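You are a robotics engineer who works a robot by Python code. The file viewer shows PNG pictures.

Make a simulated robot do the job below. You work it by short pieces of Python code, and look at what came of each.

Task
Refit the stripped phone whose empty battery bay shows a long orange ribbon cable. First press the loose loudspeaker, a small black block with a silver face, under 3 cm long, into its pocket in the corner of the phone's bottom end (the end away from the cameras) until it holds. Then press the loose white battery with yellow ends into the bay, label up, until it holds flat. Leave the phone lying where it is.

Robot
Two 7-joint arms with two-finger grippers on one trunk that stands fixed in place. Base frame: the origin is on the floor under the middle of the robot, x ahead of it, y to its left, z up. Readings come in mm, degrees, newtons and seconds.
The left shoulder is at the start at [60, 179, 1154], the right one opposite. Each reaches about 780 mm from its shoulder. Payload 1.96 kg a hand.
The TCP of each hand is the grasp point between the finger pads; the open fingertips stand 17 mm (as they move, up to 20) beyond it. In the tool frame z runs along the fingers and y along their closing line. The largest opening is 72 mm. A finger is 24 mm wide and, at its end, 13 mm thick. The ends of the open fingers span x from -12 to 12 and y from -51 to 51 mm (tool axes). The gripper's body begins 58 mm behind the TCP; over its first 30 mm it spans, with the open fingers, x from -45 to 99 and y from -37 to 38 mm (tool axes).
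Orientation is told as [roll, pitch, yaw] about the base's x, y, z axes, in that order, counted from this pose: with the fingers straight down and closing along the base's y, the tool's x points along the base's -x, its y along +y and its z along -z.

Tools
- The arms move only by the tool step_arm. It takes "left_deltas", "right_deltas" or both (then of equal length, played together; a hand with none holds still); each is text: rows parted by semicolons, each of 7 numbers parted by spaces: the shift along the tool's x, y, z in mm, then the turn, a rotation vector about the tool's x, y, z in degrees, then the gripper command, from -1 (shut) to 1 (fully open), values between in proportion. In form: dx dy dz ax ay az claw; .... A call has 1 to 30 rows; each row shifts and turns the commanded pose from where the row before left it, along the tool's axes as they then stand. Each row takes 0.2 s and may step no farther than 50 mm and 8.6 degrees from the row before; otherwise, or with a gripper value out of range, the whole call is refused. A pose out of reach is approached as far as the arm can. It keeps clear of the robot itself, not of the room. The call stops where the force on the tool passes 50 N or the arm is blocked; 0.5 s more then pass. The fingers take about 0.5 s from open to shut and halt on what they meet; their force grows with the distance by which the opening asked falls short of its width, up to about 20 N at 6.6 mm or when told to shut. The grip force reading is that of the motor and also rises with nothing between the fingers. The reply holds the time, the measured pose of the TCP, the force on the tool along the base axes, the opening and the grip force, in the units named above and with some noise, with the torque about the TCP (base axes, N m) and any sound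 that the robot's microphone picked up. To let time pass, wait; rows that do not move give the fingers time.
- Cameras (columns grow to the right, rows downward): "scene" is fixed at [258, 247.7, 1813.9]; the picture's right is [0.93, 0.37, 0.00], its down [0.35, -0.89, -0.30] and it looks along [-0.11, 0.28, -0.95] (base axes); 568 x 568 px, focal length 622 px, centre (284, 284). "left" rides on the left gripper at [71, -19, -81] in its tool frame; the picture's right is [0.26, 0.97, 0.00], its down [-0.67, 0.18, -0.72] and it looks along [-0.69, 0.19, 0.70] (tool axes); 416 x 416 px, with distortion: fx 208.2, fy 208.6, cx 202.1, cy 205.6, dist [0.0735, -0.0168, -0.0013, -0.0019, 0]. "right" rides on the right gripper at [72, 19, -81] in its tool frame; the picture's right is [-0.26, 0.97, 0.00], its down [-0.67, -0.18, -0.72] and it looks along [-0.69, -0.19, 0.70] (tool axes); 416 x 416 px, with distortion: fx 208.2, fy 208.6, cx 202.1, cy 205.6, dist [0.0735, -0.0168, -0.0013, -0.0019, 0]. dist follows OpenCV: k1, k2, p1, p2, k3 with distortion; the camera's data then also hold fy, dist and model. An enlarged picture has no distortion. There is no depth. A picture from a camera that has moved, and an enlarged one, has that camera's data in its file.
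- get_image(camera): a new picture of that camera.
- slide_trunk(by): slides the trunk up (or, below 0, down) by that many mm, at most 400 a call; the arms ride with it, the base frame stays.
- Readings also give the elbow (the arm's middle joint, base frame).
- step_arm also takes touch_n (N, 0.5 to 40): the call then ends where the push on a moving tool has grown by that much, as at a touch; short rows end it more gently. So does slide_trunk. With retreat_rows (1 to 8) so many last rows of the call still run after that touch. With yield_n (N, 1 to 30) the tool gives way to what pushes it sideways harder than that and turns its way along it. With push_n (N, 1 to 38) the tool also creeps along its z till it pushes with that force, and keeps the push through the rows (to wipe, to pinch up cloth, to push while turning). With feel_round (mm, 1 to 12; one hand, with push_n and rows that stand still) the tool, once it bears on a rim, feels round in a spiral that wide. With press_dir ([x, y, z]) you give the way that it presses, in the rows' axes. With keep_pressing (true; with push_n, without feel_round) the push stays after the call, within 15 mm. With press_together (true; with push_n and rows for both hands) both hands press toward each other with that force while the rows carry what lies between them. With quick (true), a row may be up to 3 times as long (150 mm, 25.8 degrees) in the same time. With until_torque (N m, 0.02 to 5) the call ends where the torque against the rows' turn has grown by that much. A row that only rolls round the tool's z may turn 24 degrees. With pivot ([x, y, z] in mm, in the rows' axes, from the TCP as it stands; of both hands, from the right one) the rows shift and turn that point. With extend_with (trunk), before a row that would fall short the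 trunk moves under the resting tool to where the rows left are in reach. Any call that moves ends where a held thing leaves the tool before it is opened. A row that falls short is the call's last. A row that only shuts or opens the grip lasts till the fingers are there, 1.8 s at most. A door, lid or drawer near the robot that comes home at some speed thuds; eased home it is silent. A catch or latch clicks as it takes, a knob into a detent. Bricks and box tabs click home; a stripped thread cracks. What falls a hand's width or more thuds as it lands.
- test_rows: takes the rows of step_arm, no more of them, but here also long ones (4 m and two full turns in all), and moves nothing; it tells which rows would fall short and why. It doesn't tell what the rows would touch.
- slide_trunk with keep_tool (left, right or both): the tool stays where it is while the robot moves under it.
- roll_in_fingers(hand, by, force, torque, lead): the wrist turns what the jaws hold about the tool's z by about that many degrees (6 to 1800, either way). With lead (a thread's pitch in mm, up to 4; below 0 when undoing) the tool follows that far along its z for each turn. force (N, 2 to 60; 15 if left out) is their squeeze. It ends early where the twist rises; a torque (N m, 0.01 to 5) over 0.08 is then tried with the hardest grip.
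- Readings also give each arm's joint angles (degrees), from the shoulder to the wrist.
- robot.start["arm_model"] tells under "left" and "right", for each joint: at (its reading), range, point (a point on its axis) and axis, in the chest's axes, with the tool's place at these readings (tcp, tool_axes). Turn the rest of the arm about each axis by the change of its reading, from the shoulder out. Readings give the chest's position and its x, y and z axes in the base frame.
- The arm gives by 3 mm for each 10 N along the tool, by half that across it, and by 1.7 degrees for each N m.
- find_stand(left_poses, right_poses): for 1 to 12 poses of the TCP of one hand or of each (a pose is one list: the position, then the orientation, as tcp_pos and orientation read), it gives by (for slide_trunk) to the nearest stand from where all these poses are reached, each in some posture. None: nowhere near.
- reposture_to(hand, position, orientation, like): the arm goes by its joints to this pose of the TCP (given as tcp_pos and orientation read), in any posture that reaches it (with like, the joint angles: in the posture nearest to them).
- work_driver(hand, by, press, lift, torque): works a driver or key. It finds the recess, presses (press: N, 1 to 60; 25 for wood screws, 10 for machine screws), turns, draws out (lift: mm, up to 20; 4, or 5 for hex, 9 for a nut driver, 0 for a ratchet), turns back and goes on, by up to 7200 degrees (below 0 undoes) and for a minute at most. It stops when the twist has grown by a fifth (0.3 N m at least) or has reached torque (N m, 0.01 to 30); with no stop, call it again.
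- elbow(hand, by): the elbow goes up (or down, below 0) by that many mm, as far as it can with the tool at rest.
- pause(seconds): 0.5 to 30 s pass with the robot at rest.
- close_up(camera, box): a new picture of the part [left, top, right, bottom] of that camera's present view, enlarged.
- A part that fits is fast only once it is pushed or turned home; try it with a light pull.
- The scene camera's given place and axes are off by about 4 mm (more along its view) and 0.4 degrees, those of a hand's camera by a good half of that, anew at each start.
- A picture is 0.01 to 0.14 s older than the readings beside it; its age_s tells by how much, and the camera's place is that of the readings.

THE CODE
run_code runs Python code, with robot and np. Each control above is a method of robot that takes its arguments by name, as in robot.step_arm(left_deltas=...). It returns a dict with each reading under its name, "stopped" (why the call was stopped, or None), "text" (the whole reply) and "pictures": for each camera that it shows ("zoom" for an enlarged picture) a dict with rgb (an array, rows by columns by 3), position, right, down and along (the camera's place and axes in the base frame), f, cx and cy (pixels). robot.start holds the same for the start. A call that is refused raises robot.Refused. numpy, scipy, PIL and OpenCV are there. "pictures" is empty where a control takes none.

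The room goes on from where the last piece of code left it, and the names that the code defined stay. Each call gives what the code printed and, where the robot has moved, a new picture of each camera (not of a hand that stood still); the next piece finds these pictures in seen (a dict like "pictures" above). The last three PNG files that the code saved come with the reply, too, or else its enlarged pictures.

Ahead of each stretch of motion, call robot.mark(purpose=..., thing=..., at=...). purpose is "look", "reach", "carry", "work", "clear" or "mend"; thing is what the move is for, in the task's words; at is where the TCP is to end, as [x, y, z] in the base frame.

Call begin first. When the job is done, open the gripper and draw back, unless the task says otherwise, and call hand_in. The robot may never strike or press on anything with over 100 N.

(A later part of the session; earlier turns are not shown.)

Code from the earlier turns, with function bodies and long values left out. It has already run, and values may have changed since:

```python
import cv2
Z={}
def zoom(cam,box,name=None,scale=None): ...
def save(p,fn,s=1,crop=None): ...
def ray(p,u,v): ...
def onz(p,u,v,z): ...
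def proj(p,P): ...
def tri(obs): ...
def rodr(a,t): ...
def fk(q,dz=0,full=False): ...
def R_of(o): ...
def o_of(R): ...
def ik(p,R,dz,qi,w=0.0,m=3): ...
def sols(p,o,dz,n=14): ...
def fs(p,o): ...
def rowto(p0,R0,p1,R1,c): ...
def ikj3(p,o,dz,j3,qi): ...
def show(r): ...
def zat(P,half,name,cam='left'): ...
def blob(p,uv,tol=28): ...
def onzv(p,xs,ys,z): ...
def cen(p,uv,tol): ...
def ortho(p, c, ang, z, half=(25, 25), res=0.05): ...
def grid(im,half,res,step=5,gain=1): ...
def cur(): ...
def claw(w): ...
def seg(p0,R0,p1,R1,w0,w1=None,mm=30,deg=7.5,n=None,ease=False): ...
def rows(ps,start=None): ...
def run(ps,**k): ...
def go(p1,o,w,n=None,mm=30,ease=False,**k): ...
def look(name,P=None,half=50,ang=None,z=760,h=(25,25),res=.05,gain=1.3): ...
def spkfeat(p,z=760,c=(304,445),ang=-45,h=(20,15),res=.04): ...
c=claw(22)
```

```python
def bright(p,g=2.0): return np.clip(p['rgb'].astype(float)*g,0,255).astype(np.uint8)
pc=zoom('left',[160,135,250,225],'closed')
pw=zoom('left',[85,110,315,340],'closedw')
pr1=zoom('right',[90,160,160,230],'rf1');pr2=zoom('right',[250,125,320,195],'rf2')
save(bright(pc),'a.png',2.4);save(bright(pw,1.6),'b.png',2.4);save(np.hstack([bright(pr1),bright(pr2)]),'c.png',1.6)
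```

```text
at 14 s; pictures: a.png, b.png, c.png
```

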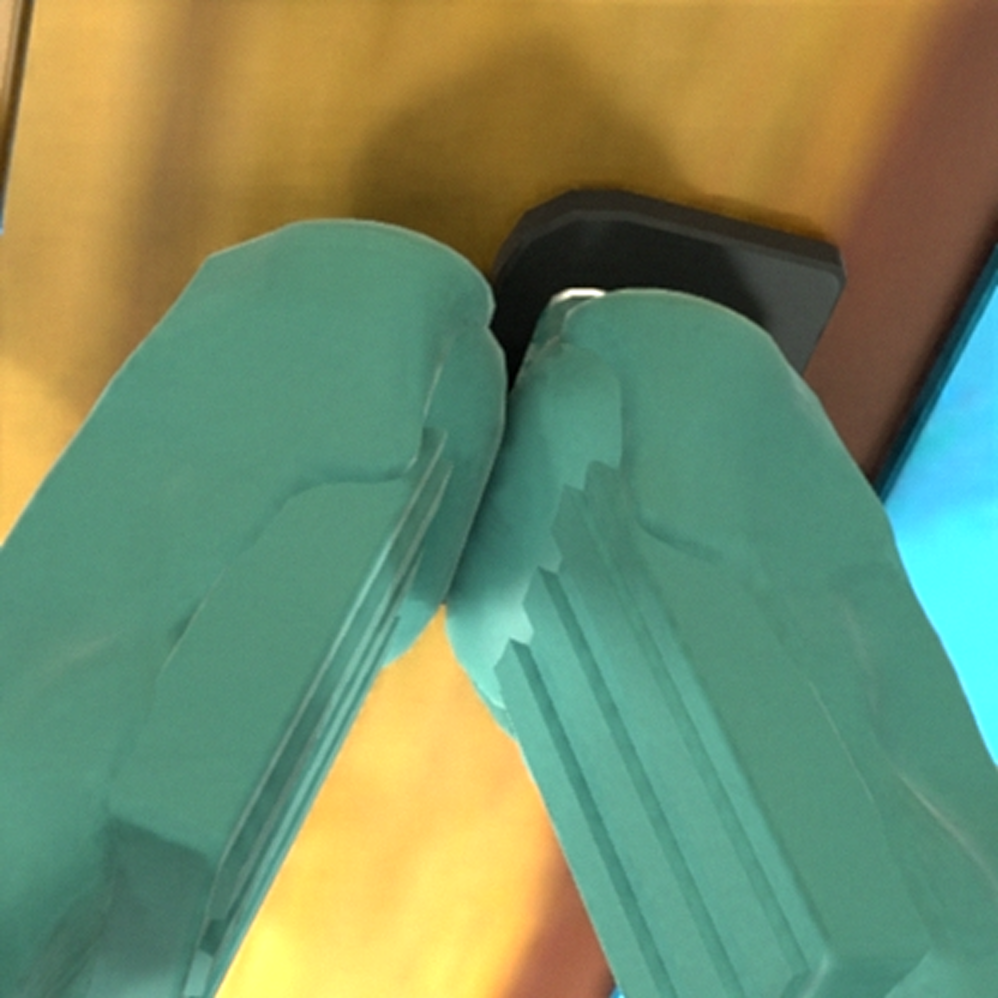

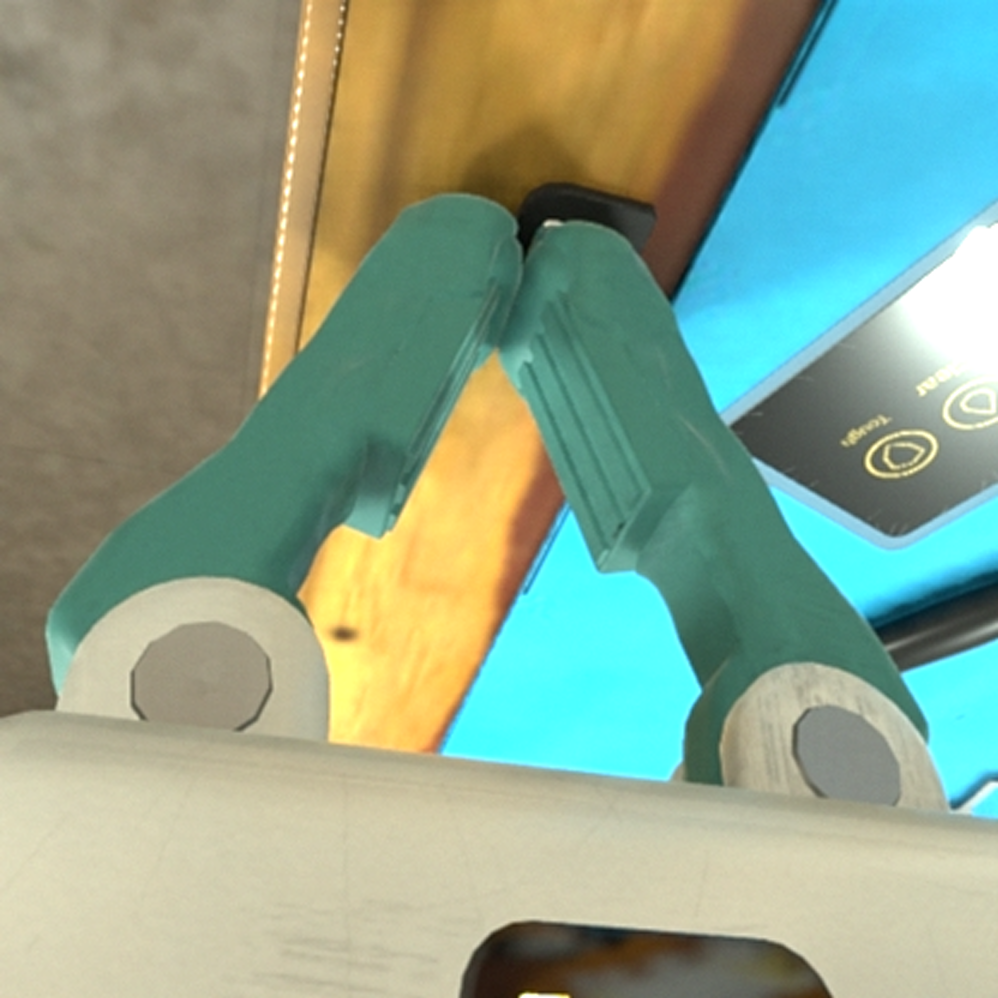

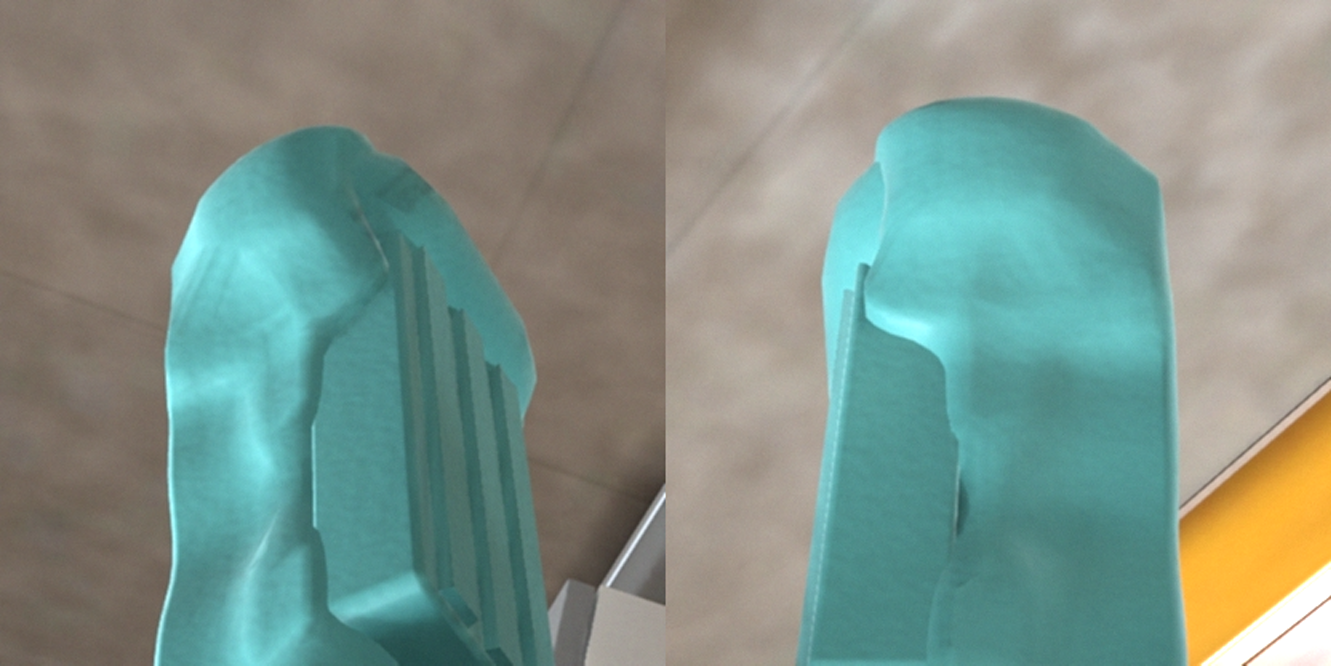

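```python
CT=np.array([[0.262,0.9651,0.0008],[-0.6738,0.1834,-0.7157],[-0.6909,0.187,0.6984]])
def intool(p,pos=(72,-19.5,-80.3)):
    q=dict(p);q['position']=np.array(pos,float);q['right'],q['down'],q['along']=CT;return q
def mirror(q):
    q=dict(q);m=np.array([1,-1,1])
    for k in ('position','right','down','along'): q[k]=q[k]*m
    return q
def plane(p,O,e1,e2,half,res):
    xs=np.arange(-half[0],half[0],res)+res/2;ys=-(np.arange(-half[1],half[1],res)+res/2)
    X,Y=np.meshgrid(xs,ys);Pw=np.array(O,float)+X[...,None]*np.array(e1)+Y[...,None]*np.array(e2)-p['position']
    M=np.linalg.inv(np.array([p['right'],p['down'],p['along']]).T);C_=Pw@M.T
    x=C_[...,0]/C_[...,2];y=C_[...,1]/C_[...,2]
    if 'dist' in p:
        k1,k2,p1,p2,k3=p['dist'];r2=x*x+y*y;f=1+k1*r2+k2*r2*r2
        x,y=x*f+2*p1*x*y+p2*(r2+2*x*x),y*f+p1*(r2+2*y*y)+2*p2*x*y
    u=p['cx']+p['f']*x-.5;v=p['cy']+p.get('fy',p['f'])*y-.5
    return cv2.remap(p['rgb'],u.astype(np.float32),v.astype(np.float32),cv2.INTER_CUBIC)
w_=intool(pw)
print('pivot',tri([(w_,202/2.4,681/2.4),(mirror(w_),847/2.4,759/2.4)]))
c_=intool(pc)
print('notch',tri([(c_,412/2.4,468/2.4),(mirror(c_),640/2.4,522/2.4)]))
print('padcorner',tri([(c_,489/2.4,326/2.4),(mirror(c_),561/2.4,338/2.4)]))
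ims=[grid(plane(intool(p),[9,0,10],[0,1,0],[0,0,-1],(36,14),.06),(36,14),.06,gain=1.8) for p in (pc,Z['s5'],Z['s3'])]
save(np.vstack(ims),'a.png')
```

```text
pivot (array([ 11.33, -24.43, -49.32]), [np.float64(0.13414275497524195), np.float64(0.13414275497525405)])
notch (array([10.15, -5.29,  0.58]), [np.float64(0.10685521265715282), np.float64(0.10685521265715171)])
padcorner (array([10.55, -1.77, 12.5 ]), [np.float64(0.10234420624463193), np.float64(0.10234420624463558)])
at 14 s; pictures: a.png
```

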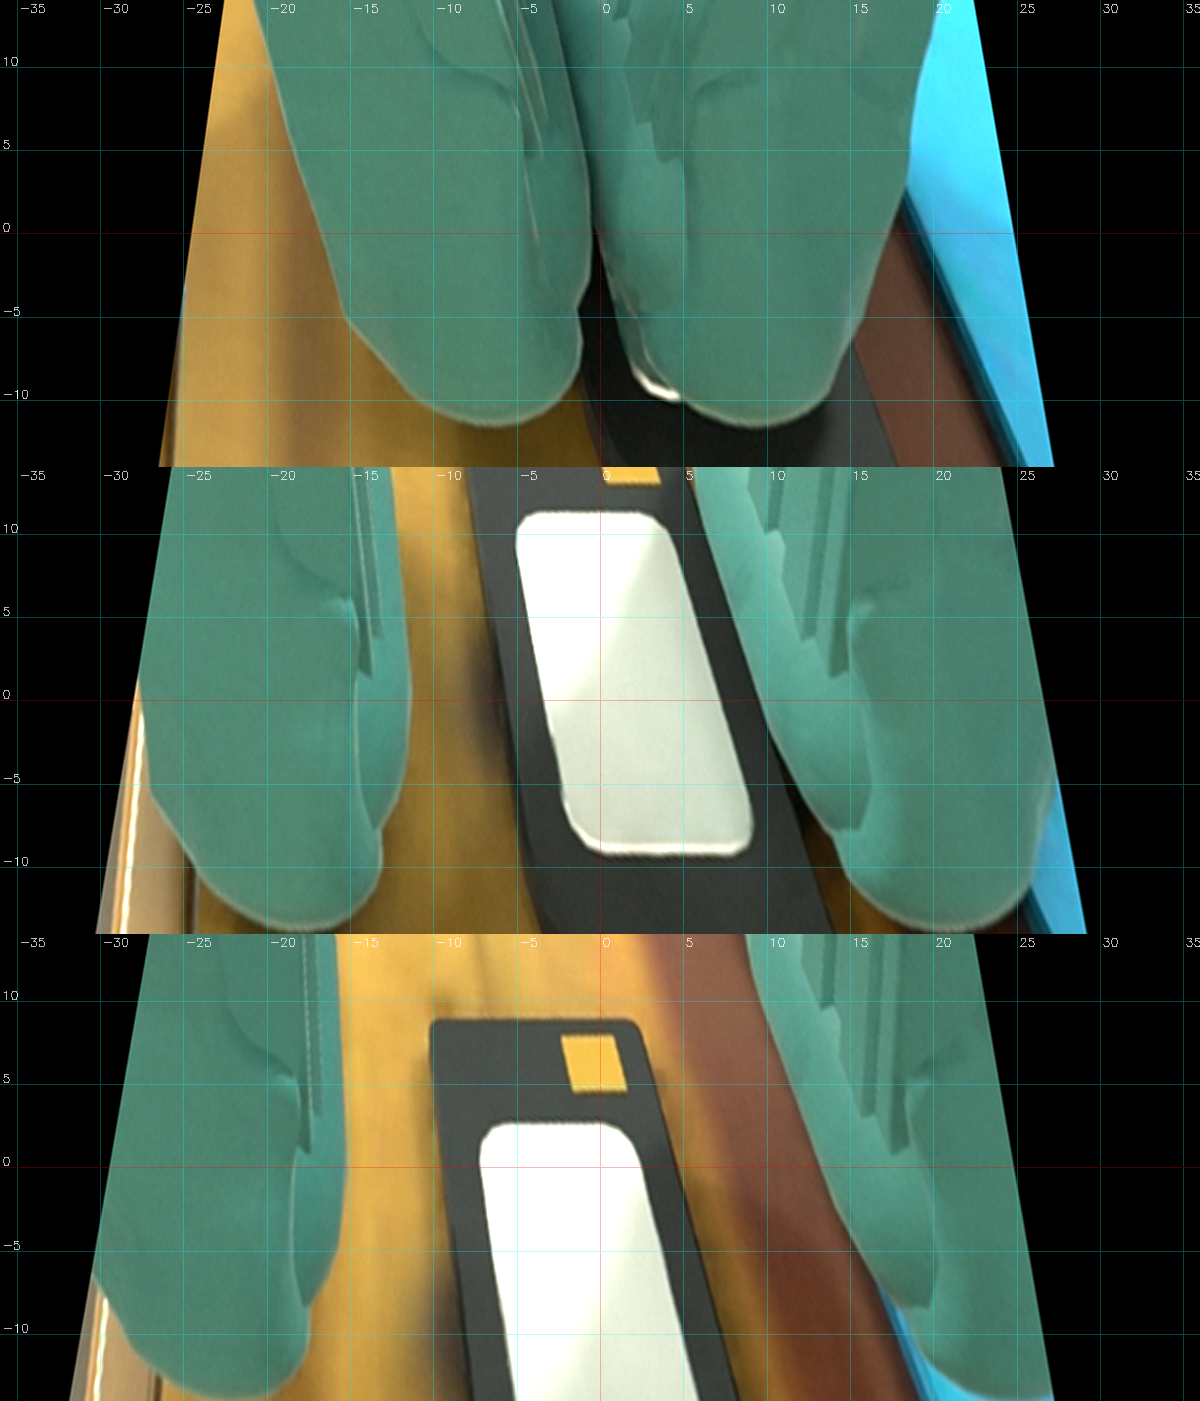

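```python
def relpose(pa,pb,z,c,ang,h,res,maskf):
    A=ortho(pa,c,ang,z,h,res);B=ortho(pb,c,ang,z,h,res)
    def prep(I):
        I=I.astype(np.float32)+8;g=np.log(I[...,1])-np.log(I[...,0])*.7
        return cv2.GaussianBlur(g,(0,0),1.5)-cv2.GaussianBlur(g,(0,0),12)
    xs=np.arange(-h[0],h[0],res)+res/2;ys=-(np.arange(-h[1],h[1],res)+res/2);X,Y=np.meshgrid(xs,ys)
    m=maskf(X,Y).astype(np.uint8)
    W=np.eye(2,3,dtype=np.float32)
    cc,W=cv2.findTransformECC(prep(A),prep(B),W,cv2.MOTION_AFFINE,(3,200,1e-6),m,1)
    s=np.sqrt(np.linalg.det(W[:,:2]))
    ha=pa['position'][2]-z;hb=pb['position'][2]-z
    return cc,W,hb/s-ha,hb-ha
mk=lambda X,Y:(Y>-22)&((X<-32)|(Y>75))&(X>-85)&(X<10)&(Y<110)
for a,b in (('s5','s4'),('s5','s6'),('s5','s3')):
    print(a,b,relpose(Z[a+'_full'],Z[b+'_full'],758,(302,444),-45,(120,120),.3,mk))
save(grid(ortho(Z['s6_full'],(302,444),-45,758,(120,120),.3),(120,120),.3,step=20),'a.png')
save(grid(ortho(pc,cur()[0],-45,760,(20,20),.04),(20,20),.04,gain=2.5),'b.png')
```

```text
s5 s4 (0.9512052650223094, array([[  1.01,   0.02, -12.64],
       [  0.02,   1.04, -19.45]], dtype=float32), np.float64(-1.4464995979421218), np.float64(1.1000000000000227))
s5 s6 (0.9703265603545925, array([[  1.01,   0.01,  -6.82],
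       [  0.02,   1.02, -14.6 ]], dtype=float32), np.float64(-1.2530736165955432), np.float64(0.39999999999997726))
s5 s3 (0.6312712100174644, array([[ 0.98,  0.01,  1.44],
       [ 0.01,  0.99, -8.8 ]], dtype=float32), np.float64(12.715862493531944), np.float64(11.200000000000045))
at 14 s; pictures: a.png, b.png
```

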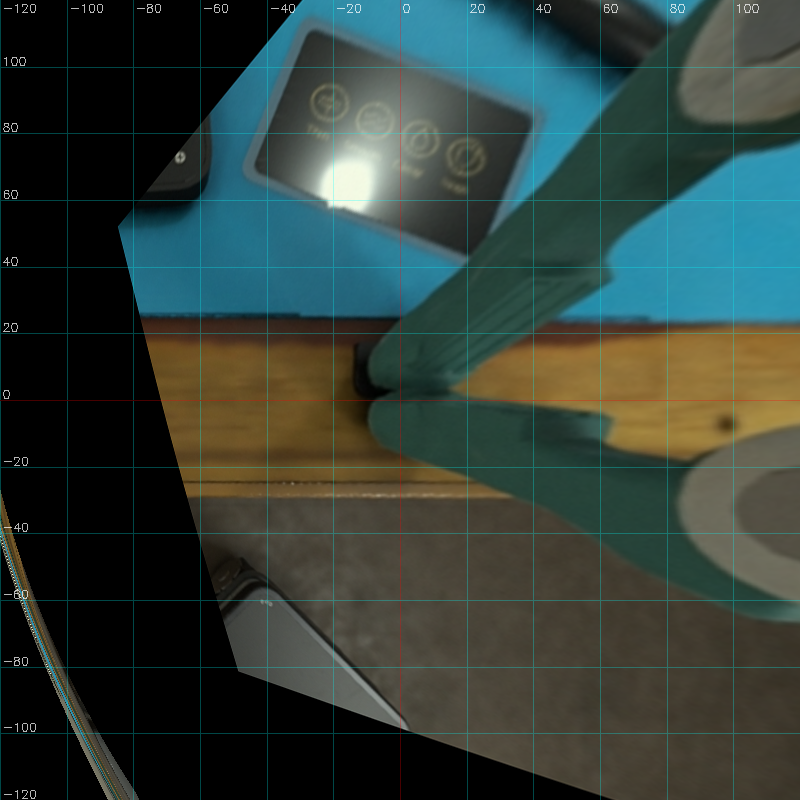

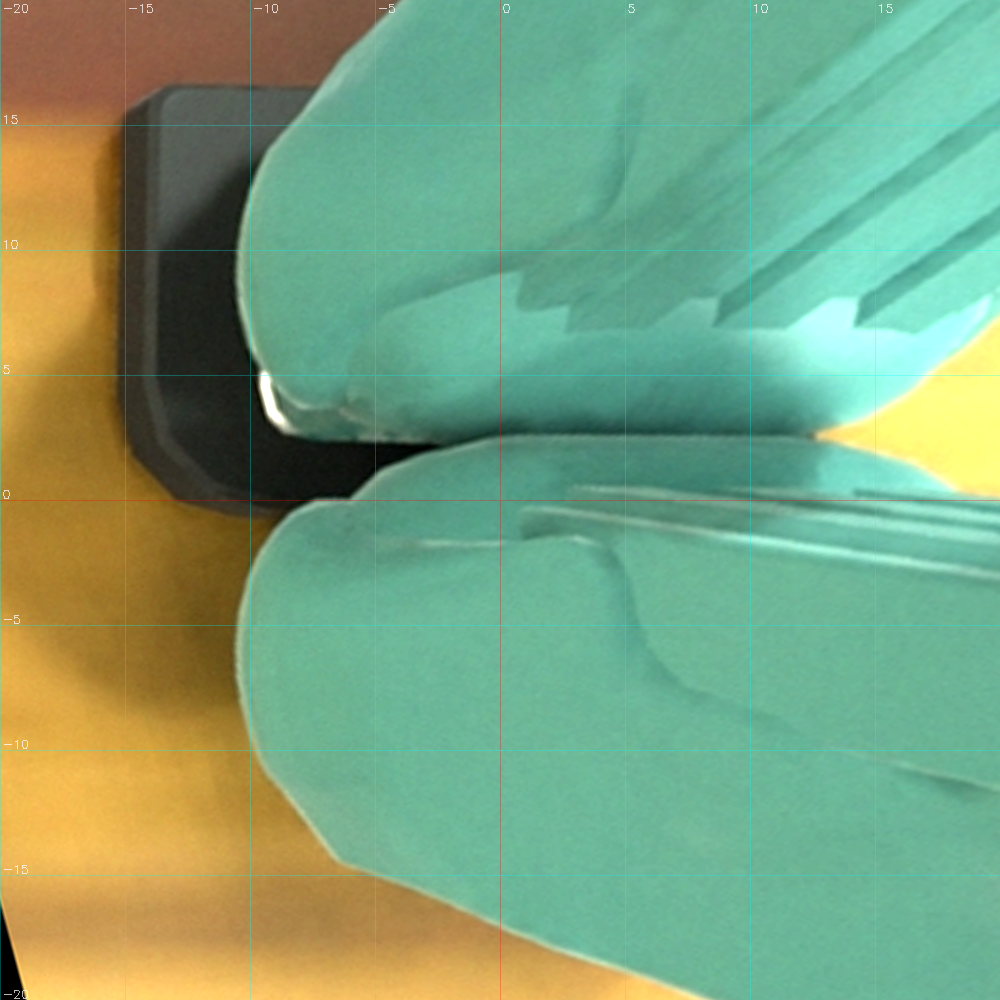

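```python
p,R=cur()
robot.mark(purpose='mend',thing='loudspeaker',at=[float(x) for x in p-9*R[:,1]])
r=show(robot.step_arm(left_deltas='0 0 0 0 0 0 -1; 0 0 0 0 0 0 -1; '+'; '.join(['0 -1.8 0 0 0 0 -1']*5),push_n=3))
look('s7');print(Z['s7']['position'])
```

```text
t 15.4 stop None p [296.7, 436.9, 780.0] o [0.3, 0.1, -45.1] F [-1.1, 1.6, 3.6] M [0.03, 0.01, -0.02] w 0.0 g 19.1 q [11.5, 35.5, -40.0, 121.0, -141.3, -36.4, 56.5]
    ["left joints allow a turn about the tool's z of: [240.0, -130.0]"]
cam in tool [ 72.16 -19.01 -79.27]
[232.1 474.2 859.3]
at 15 s; pictures: scene, left, a.png, b.png
```

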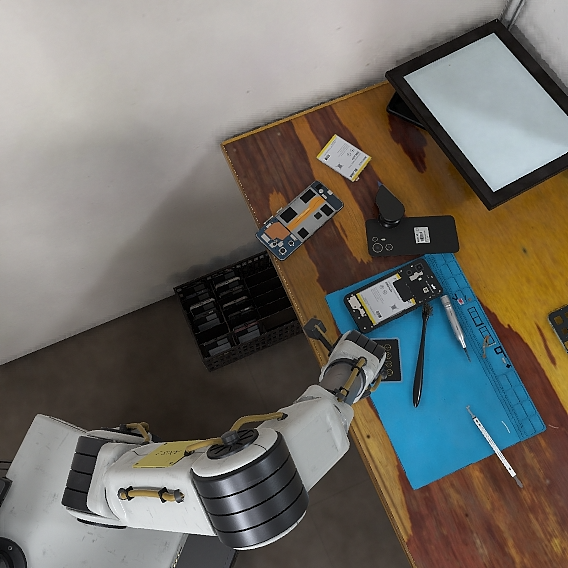

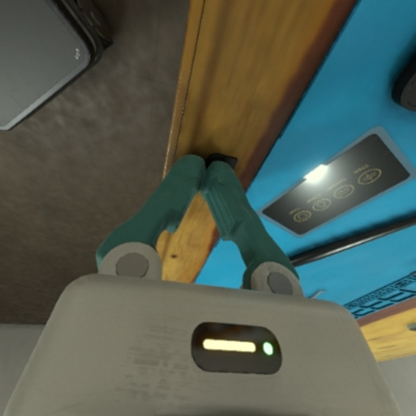

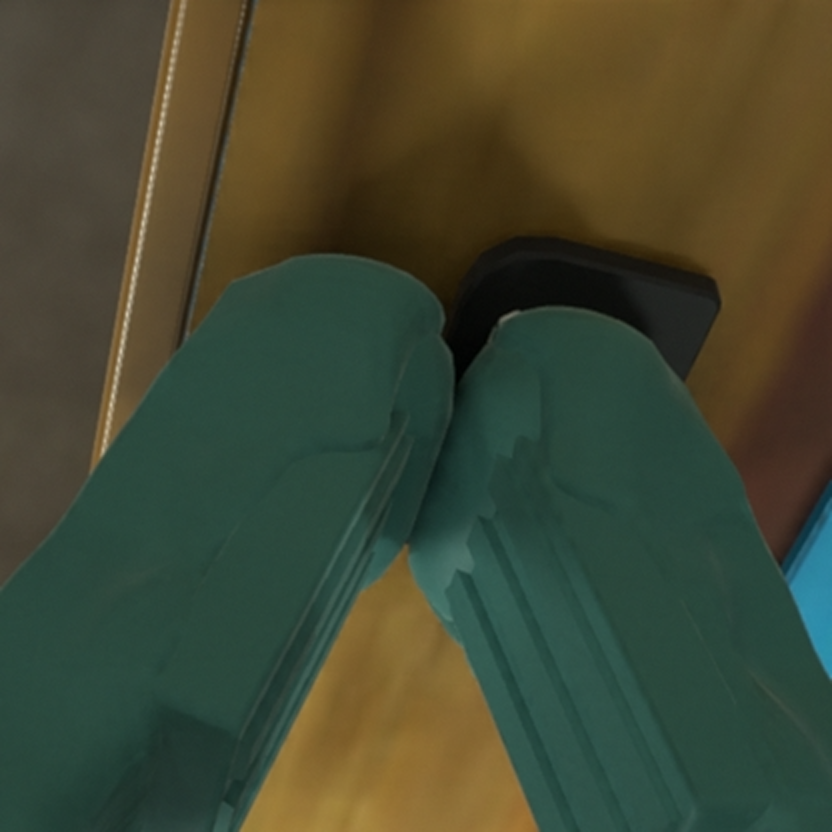

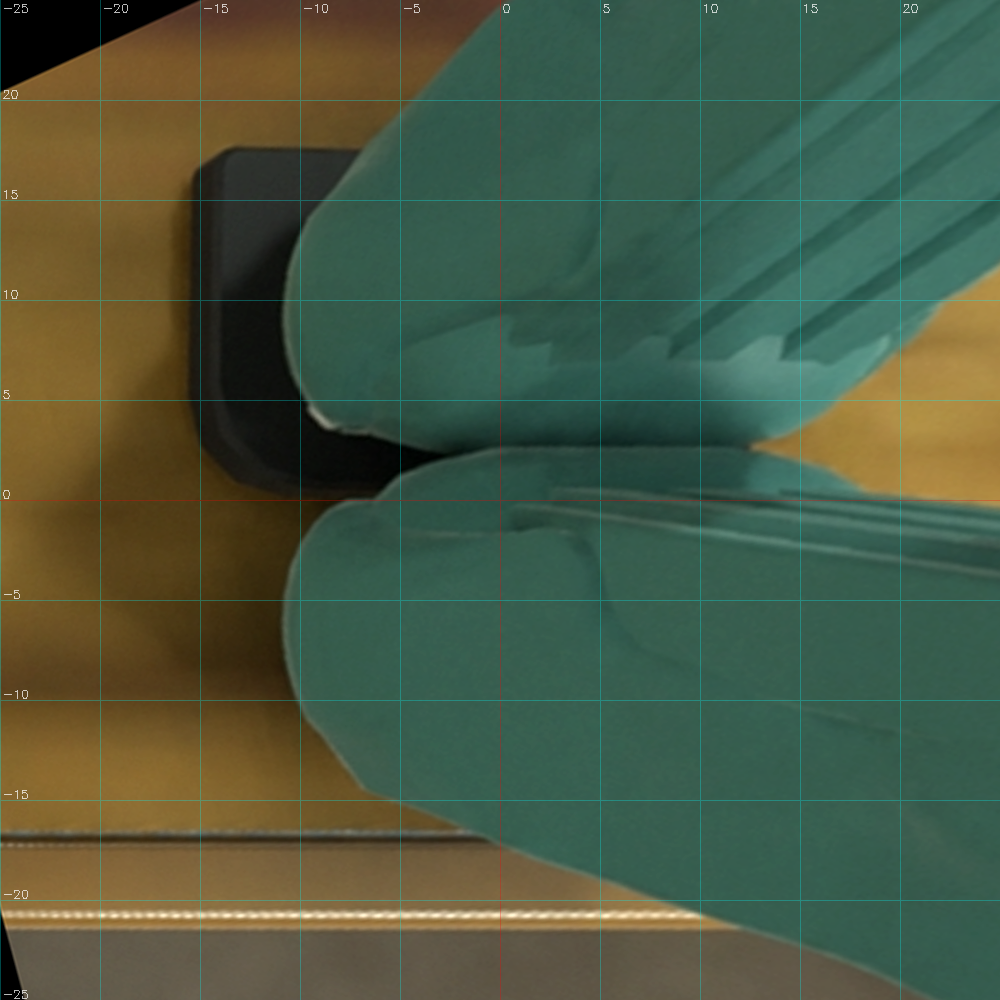

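```python
p,R=cur()
robot.mark(purpose='mend',thing='loudspeaker',at=[float(x) for x in p+8.2*R[:,1]+1.5*R[:,2]])
c=claw(23)
r=show(robot.step_arm(left_deltas=f'0 0.3 -5 0 0 0 -1; 0 3 -1.5 0 0 0 {c}; 0 3.2 0 0 0 0 {c}; 0 2 1.5 0 0 0 {c}; 0 0 1.5 0 0 0 {c};'+'; '.join([f'0 0 0.7 0 0 0 {c}']*3)))
look('s8');print(Z['s8']['position'])
```

```text
t 17.1 stop None p [302.5, 444.2, 781.2] o [0.2, 0.0, -45.1] F [-0.5, 0.6, 0.4] M [-0.01, 0.0, -0.01] w 22.6 g 0.0 q [11.5, 36.6, -40.2, 118.9, -141.3, -37.8, 57.1]
    ["left joints allow a turn about the tool's z of: [240.0, -130.0]"]
cam in tool [ 70.82 -18.79 -80.17]
[239.  480.9 861.3]
at 17 s; pictures: scene, left, a.png, b.png
```

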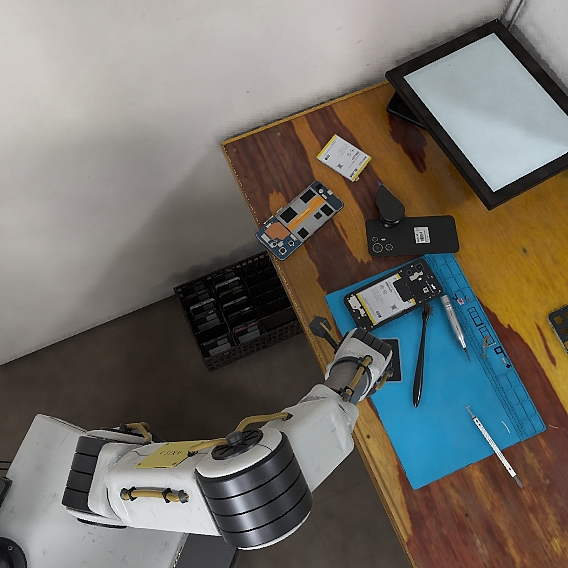

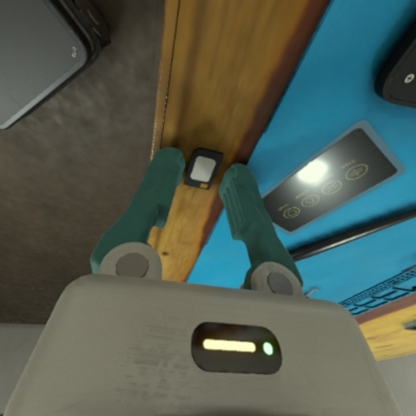

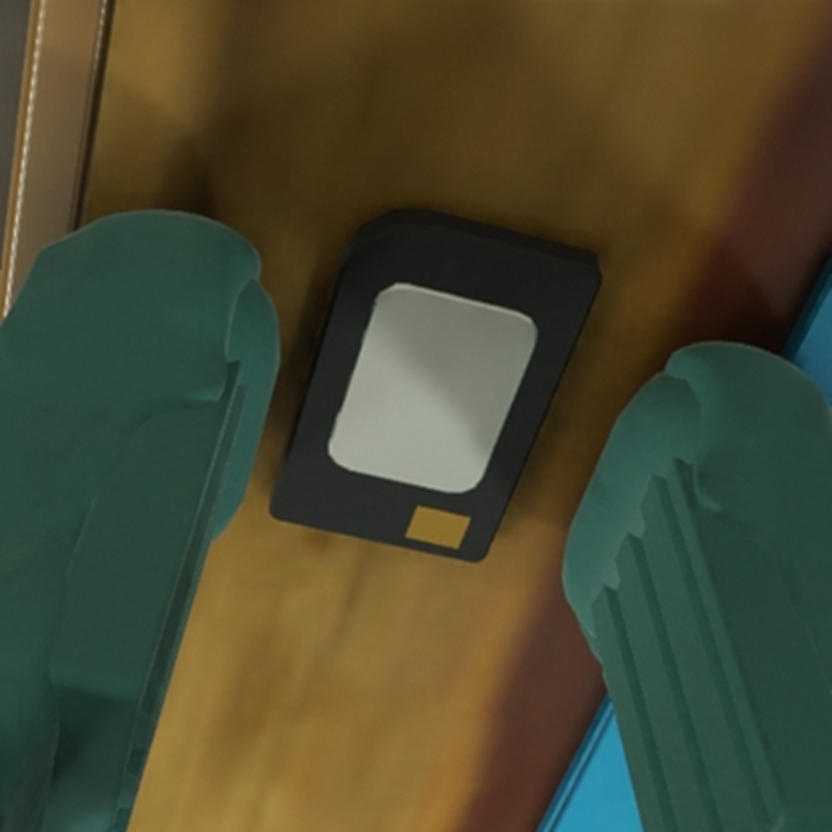

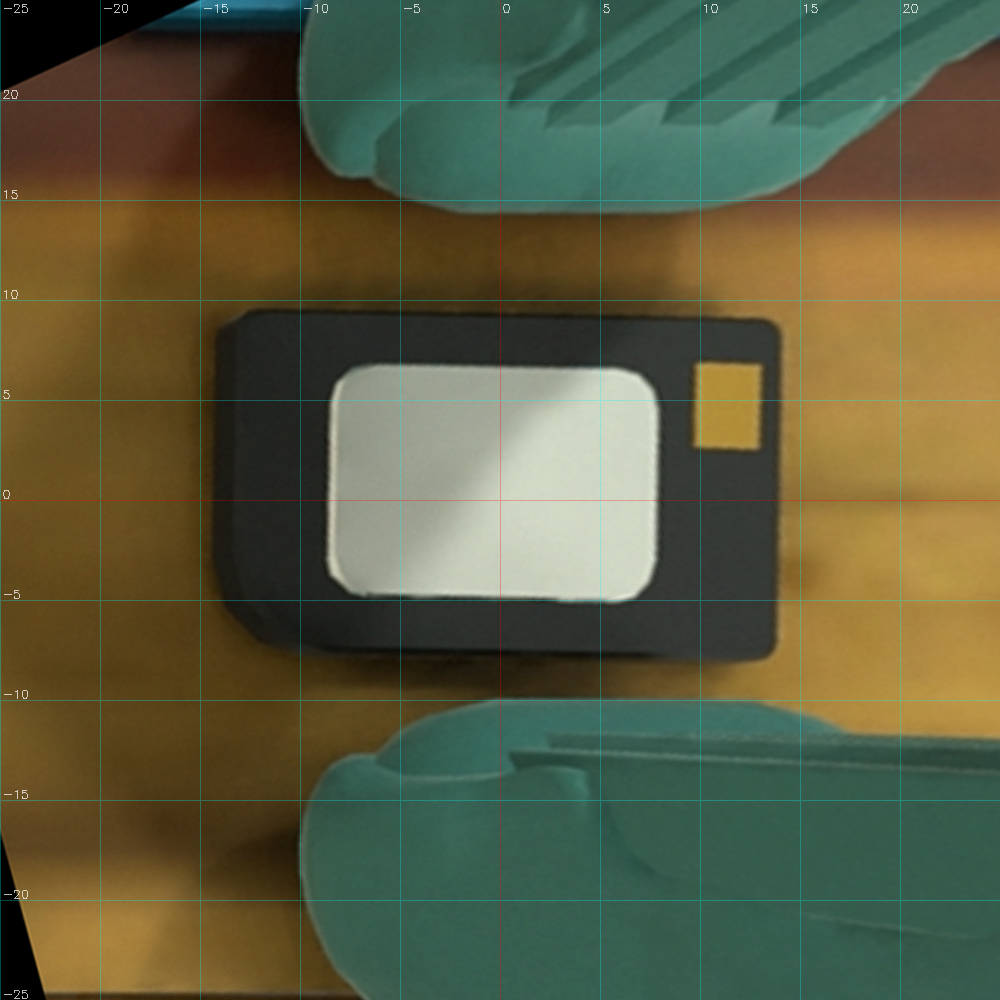

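```python
c1,c2,c3=claw(19),claw(15.5),claw(12.1)
rw=[f'0 -1.0 0.8 0 0 0 {c1}',f'0 -0.3 0.8 0 0 0 {c1}']+[f'0 0 0 0 0 0 {c1}']*5+[f'0 0 0 0 0 0 {c2}']*3+[f'0 0 0 0 0 0 {c3}']*4
r=show(robot.step_arm(left_deltas=';'.join(rw),push_n=5))
look('s9');print(Z['s9']['position'])
```

```text
t 21.2 stop stopped in row 14 (left hand): the held thing left the tool; the commanded pose is now the measured one p [301.3, 441.8, 781.7] o [0.2, -0.1, -45.1] F [-0.9, -0.3, 4.5] M [0.03, -0.06, -0.02] w 11.6 g 0.1 q [11.5, 36.6, -40.4, 119.1, -140.9, -37.8, 56.7]
    ["left joints allow a turn about the tool's z of: [240.0, -130.0]", 'stopped in row 14 (left hand): the held thing left the tool; the commanded pose is now the measured one']
cam in tool [ 72.73 -17.88 -78.59]
[237.  480.6 860.1]
at 21 s; pictures: scene, left, a.png, b.png
```

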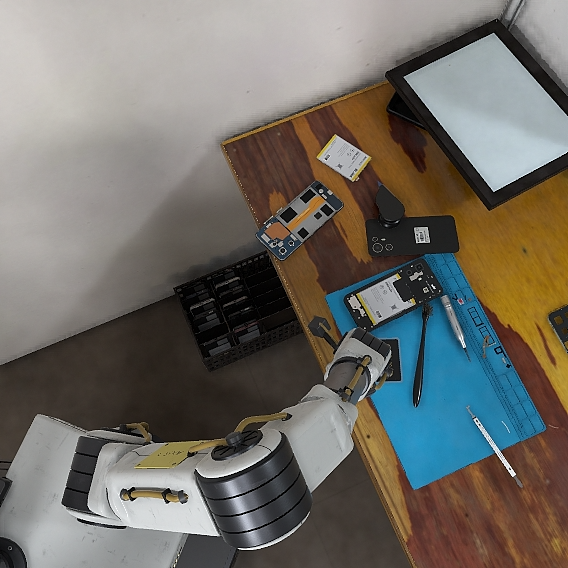

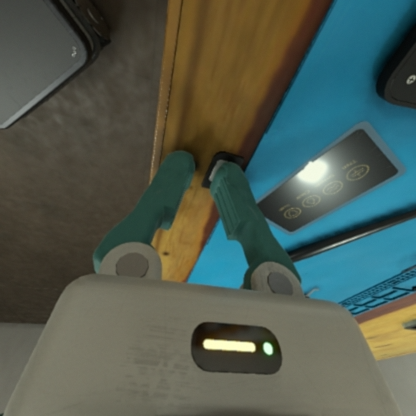

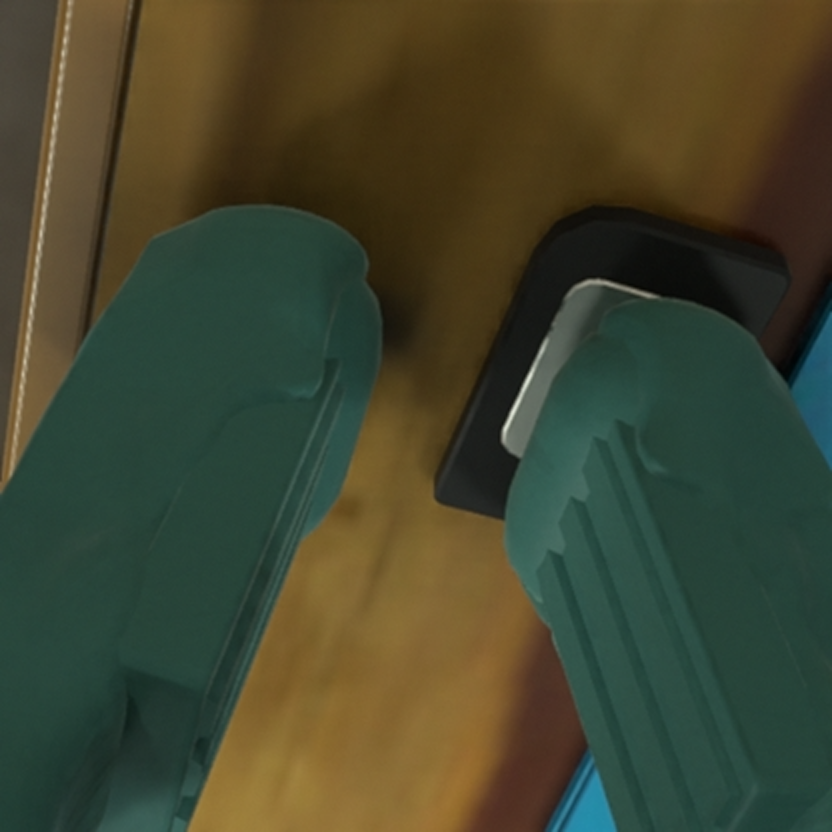

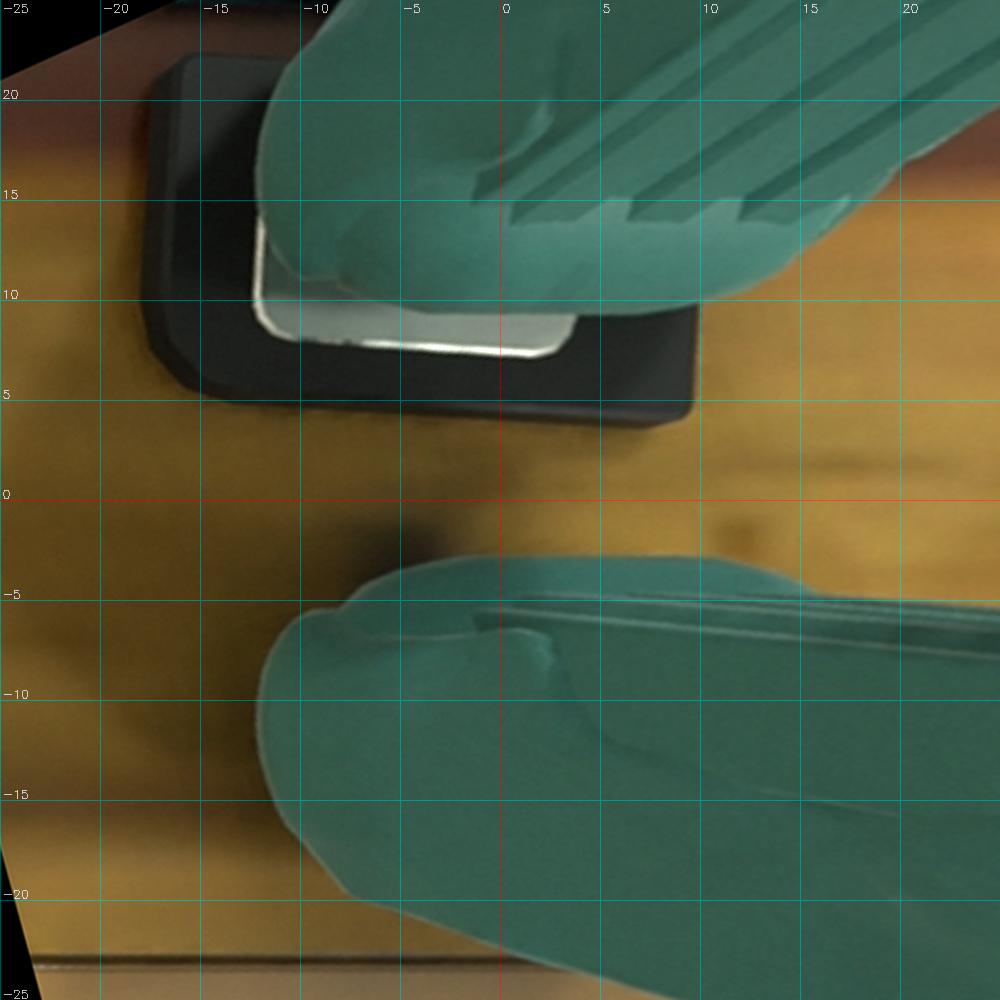

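```python
p,R=cur()
robot.mark(purpose='mend',thing='loudspeaker',at=[float(x) for x in p-13*R[:,1]])
c=claw(12.1)
r=show(robot.step_arm(left_deltas='; '.join([f'0 -2.2 0 0 0 0 {c}']*6+[f'0 0 0 0 0 0 {c}']*2),push_n=4))
look('s10');print(Z['s10']['position'])
```

```text
t 23.0 stop None p [293.5, 433.5, 780.9] o [0.3, -0.1, -45.1] F [1.3, 0.4, 3.7] M [0.09, -0.02, 0.03] w 11.7 g 0.0 q [10.4, 34.7, -40.9, 122.4, -140.9, -36.2, 56.0]
    ["left joints allow a turn about the tool's z of: [240.0, -130.0]"]
cam in tool [ 72.16 -20.28 -80.93]
[227.8 470.1 861.6]
at 23 s; pictures: scene, left, a.png, b.png
```

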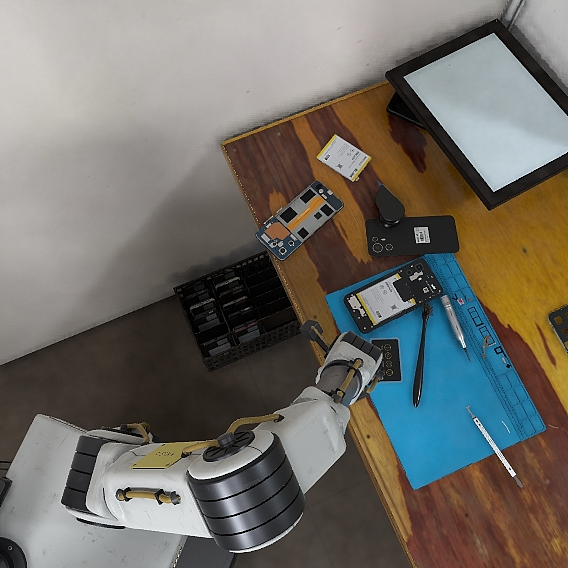

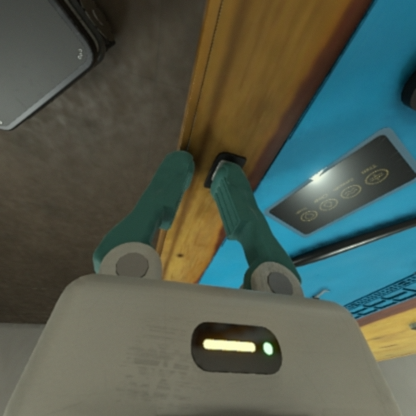

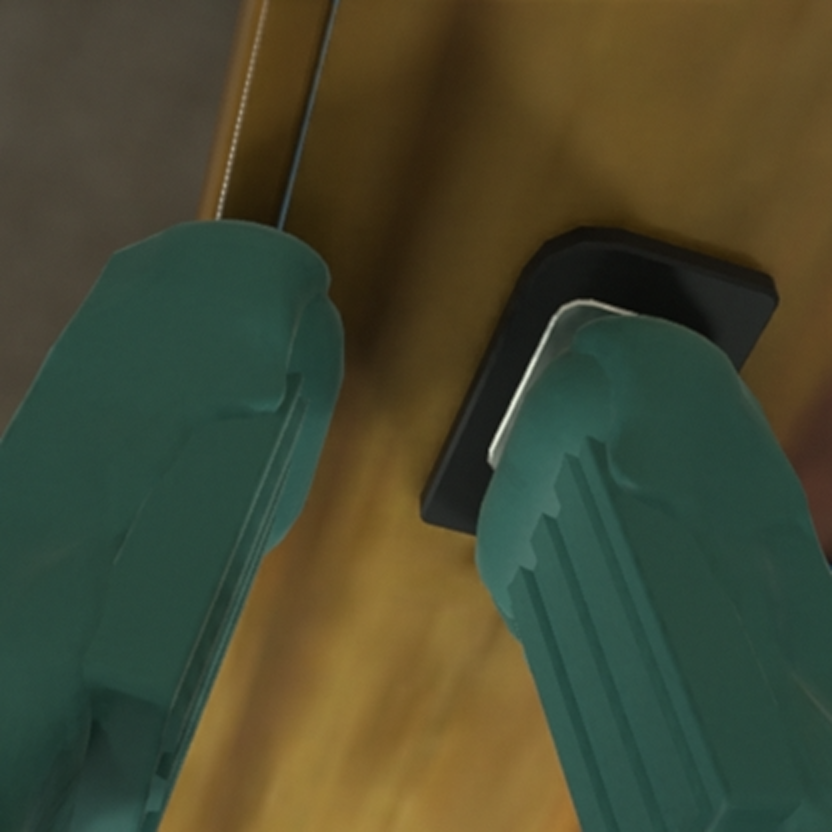

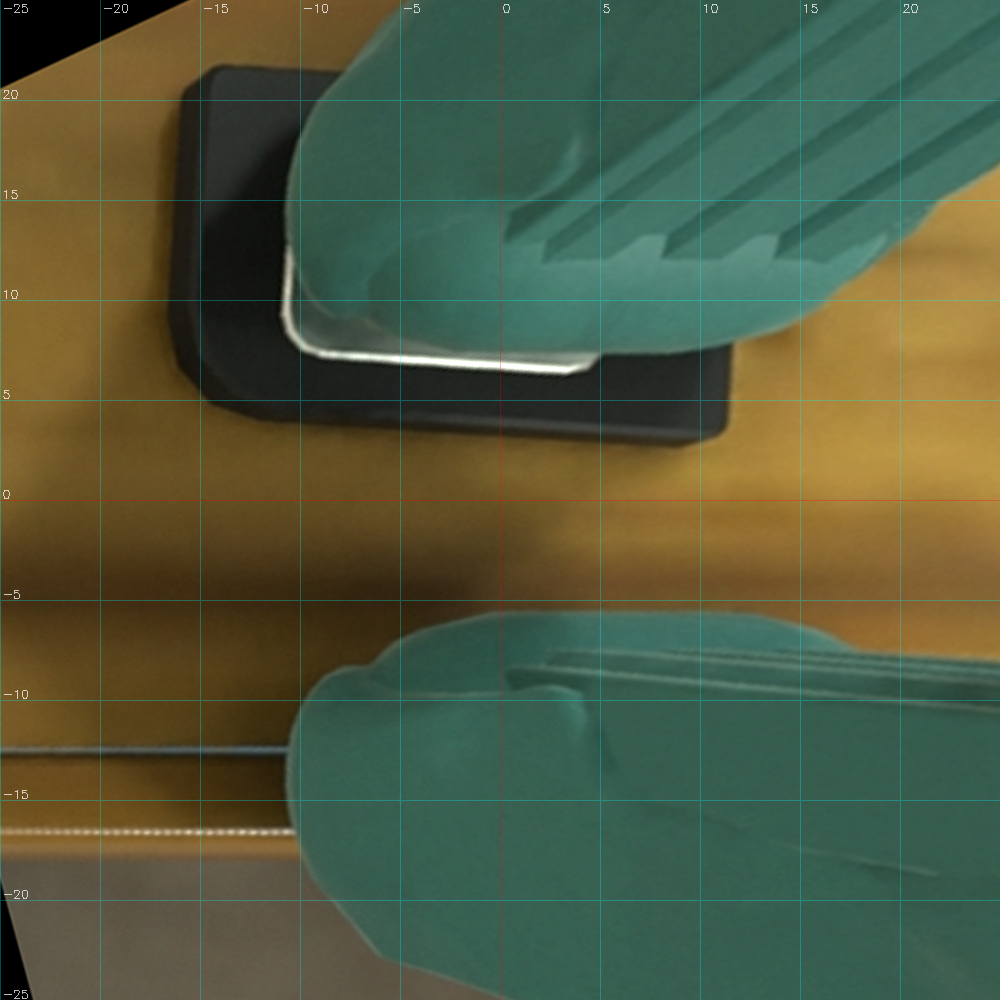

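```python
p,R=cur()
robot.mark(purpose='mend',thing='loudspeaker',at=[float(x) for x in p+12.2*R[:,1]+2.5*R[:,2]])
c=claw(21);c0=claw(12.1)
r=show(robot.step_arm(left_deltas=f'0 0.3 -4.5 0 0 0 {c0}; 0 4 -0.5 0.1 0 1 {c}; 0 4.7 0 0.1 0 1 {c}; 0 3.2 1.5 0.05 0 1 {c}; 0 0 2 0 0 0 {c}; 0 0 1.5 0 0 0 {c}; 0 0 1 0 0 0 {c}'))
c2=claw(15.3)
rw=[f'0 0 0.7 0 0 0 {c}']*2+[f'0 0 0 0 0 0 {c}']*2+[f'0 0 0 0 0 0 {c2}']*4
r=show(robot.step_arm(left_deltas=';'.join(rw),push_n=3))
look('s11');print(Z['s11']['position'])
```

```text
t 24.6 stop None p [302.0, 441.2, 778.9] o [-0.1, -0.1, -48.0] F [0.0, 0.1, 0.0] M [-0.02, 0.0, -0.03] w 21.2 g 0.0 q [11.5, 36.6, -40.1, 119.1, -141.2, -37.8, 54.1]
    ["left joints allow a turn about the tool's z of: [240.0, -140.0]"]
t 27.2 stop None p [300.8, 442.8, 778.6] o [-0.2, 0.0, -48.0] F [0.3, -0.5, 0.4] M [-0.01, -0.02, -0.03] w 15.9 g 0.1 q [11.7, 36.7, -40.0, 119.2, -141.0, -37.7, 53.8]
    ["left joints allow a turn about the tool's z of: [240.0, -140.0]"]
cam in tool [ 70.97 -21.42 -79.93]
[237.6 481.4 858.6]
at 27 s; pictures: scene, left, a.png, b.png
```

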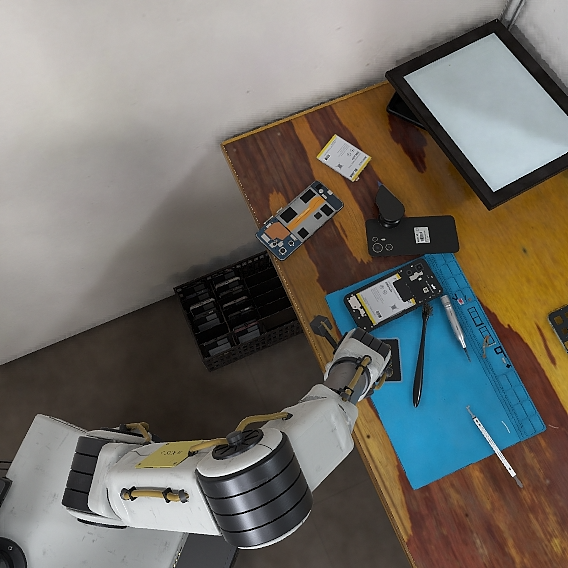

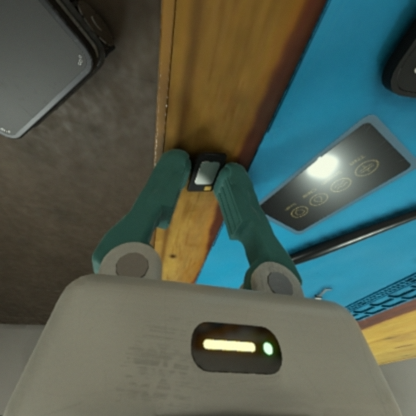

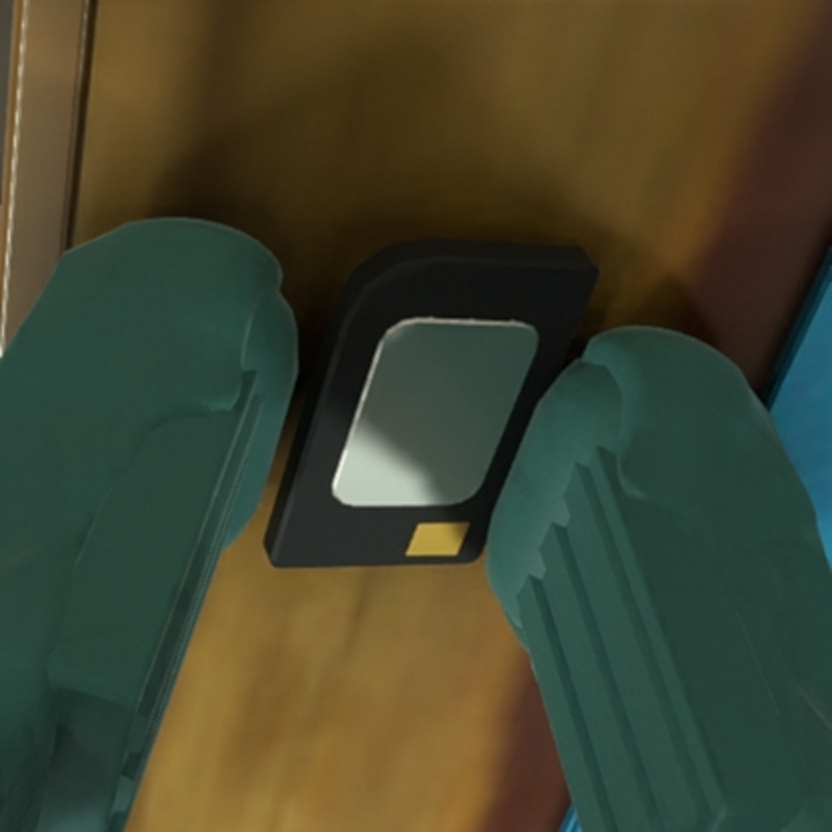

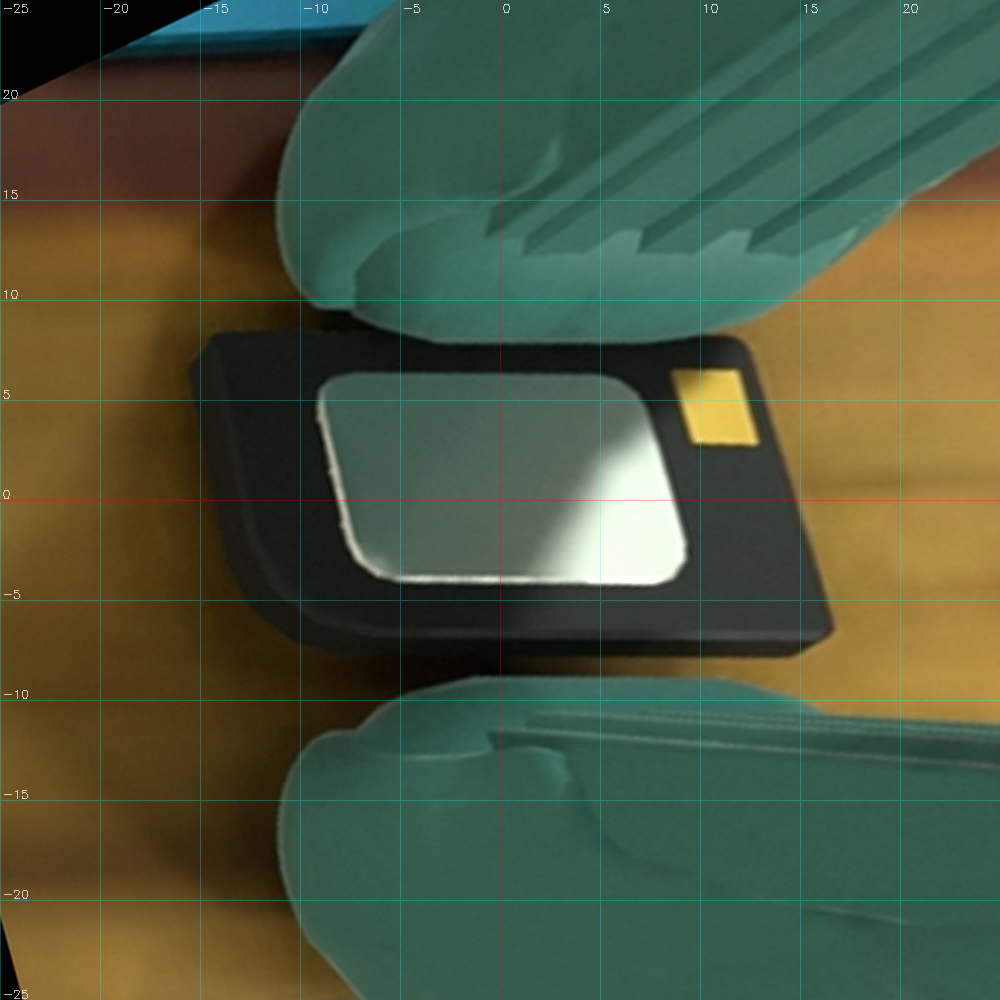

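```python
p=zoom('left',[172,138,242,208],'s12')
save(bright(p,2.2),'a.png',2.4)
q=intool(p,(72,-20,-80.3))
save(grid(plane(q,[0,0,18.3],[-1,0,0],[0,1,0],(20,16),.04),(20,16),.04,gain=2.2,step=2),'b.png')
save(grid(plane(q,[14.5,0,16],[0,1,0],[0,0,-1],(20,12),.04),(20,12),.04,gain=2.8,step=2),'c.png')
print(p['position'],p['age_s'])
```

```text
[237.6 481.4 858.6] 0.014
at 27 s; pictures: a.png, b.png, c.png
```

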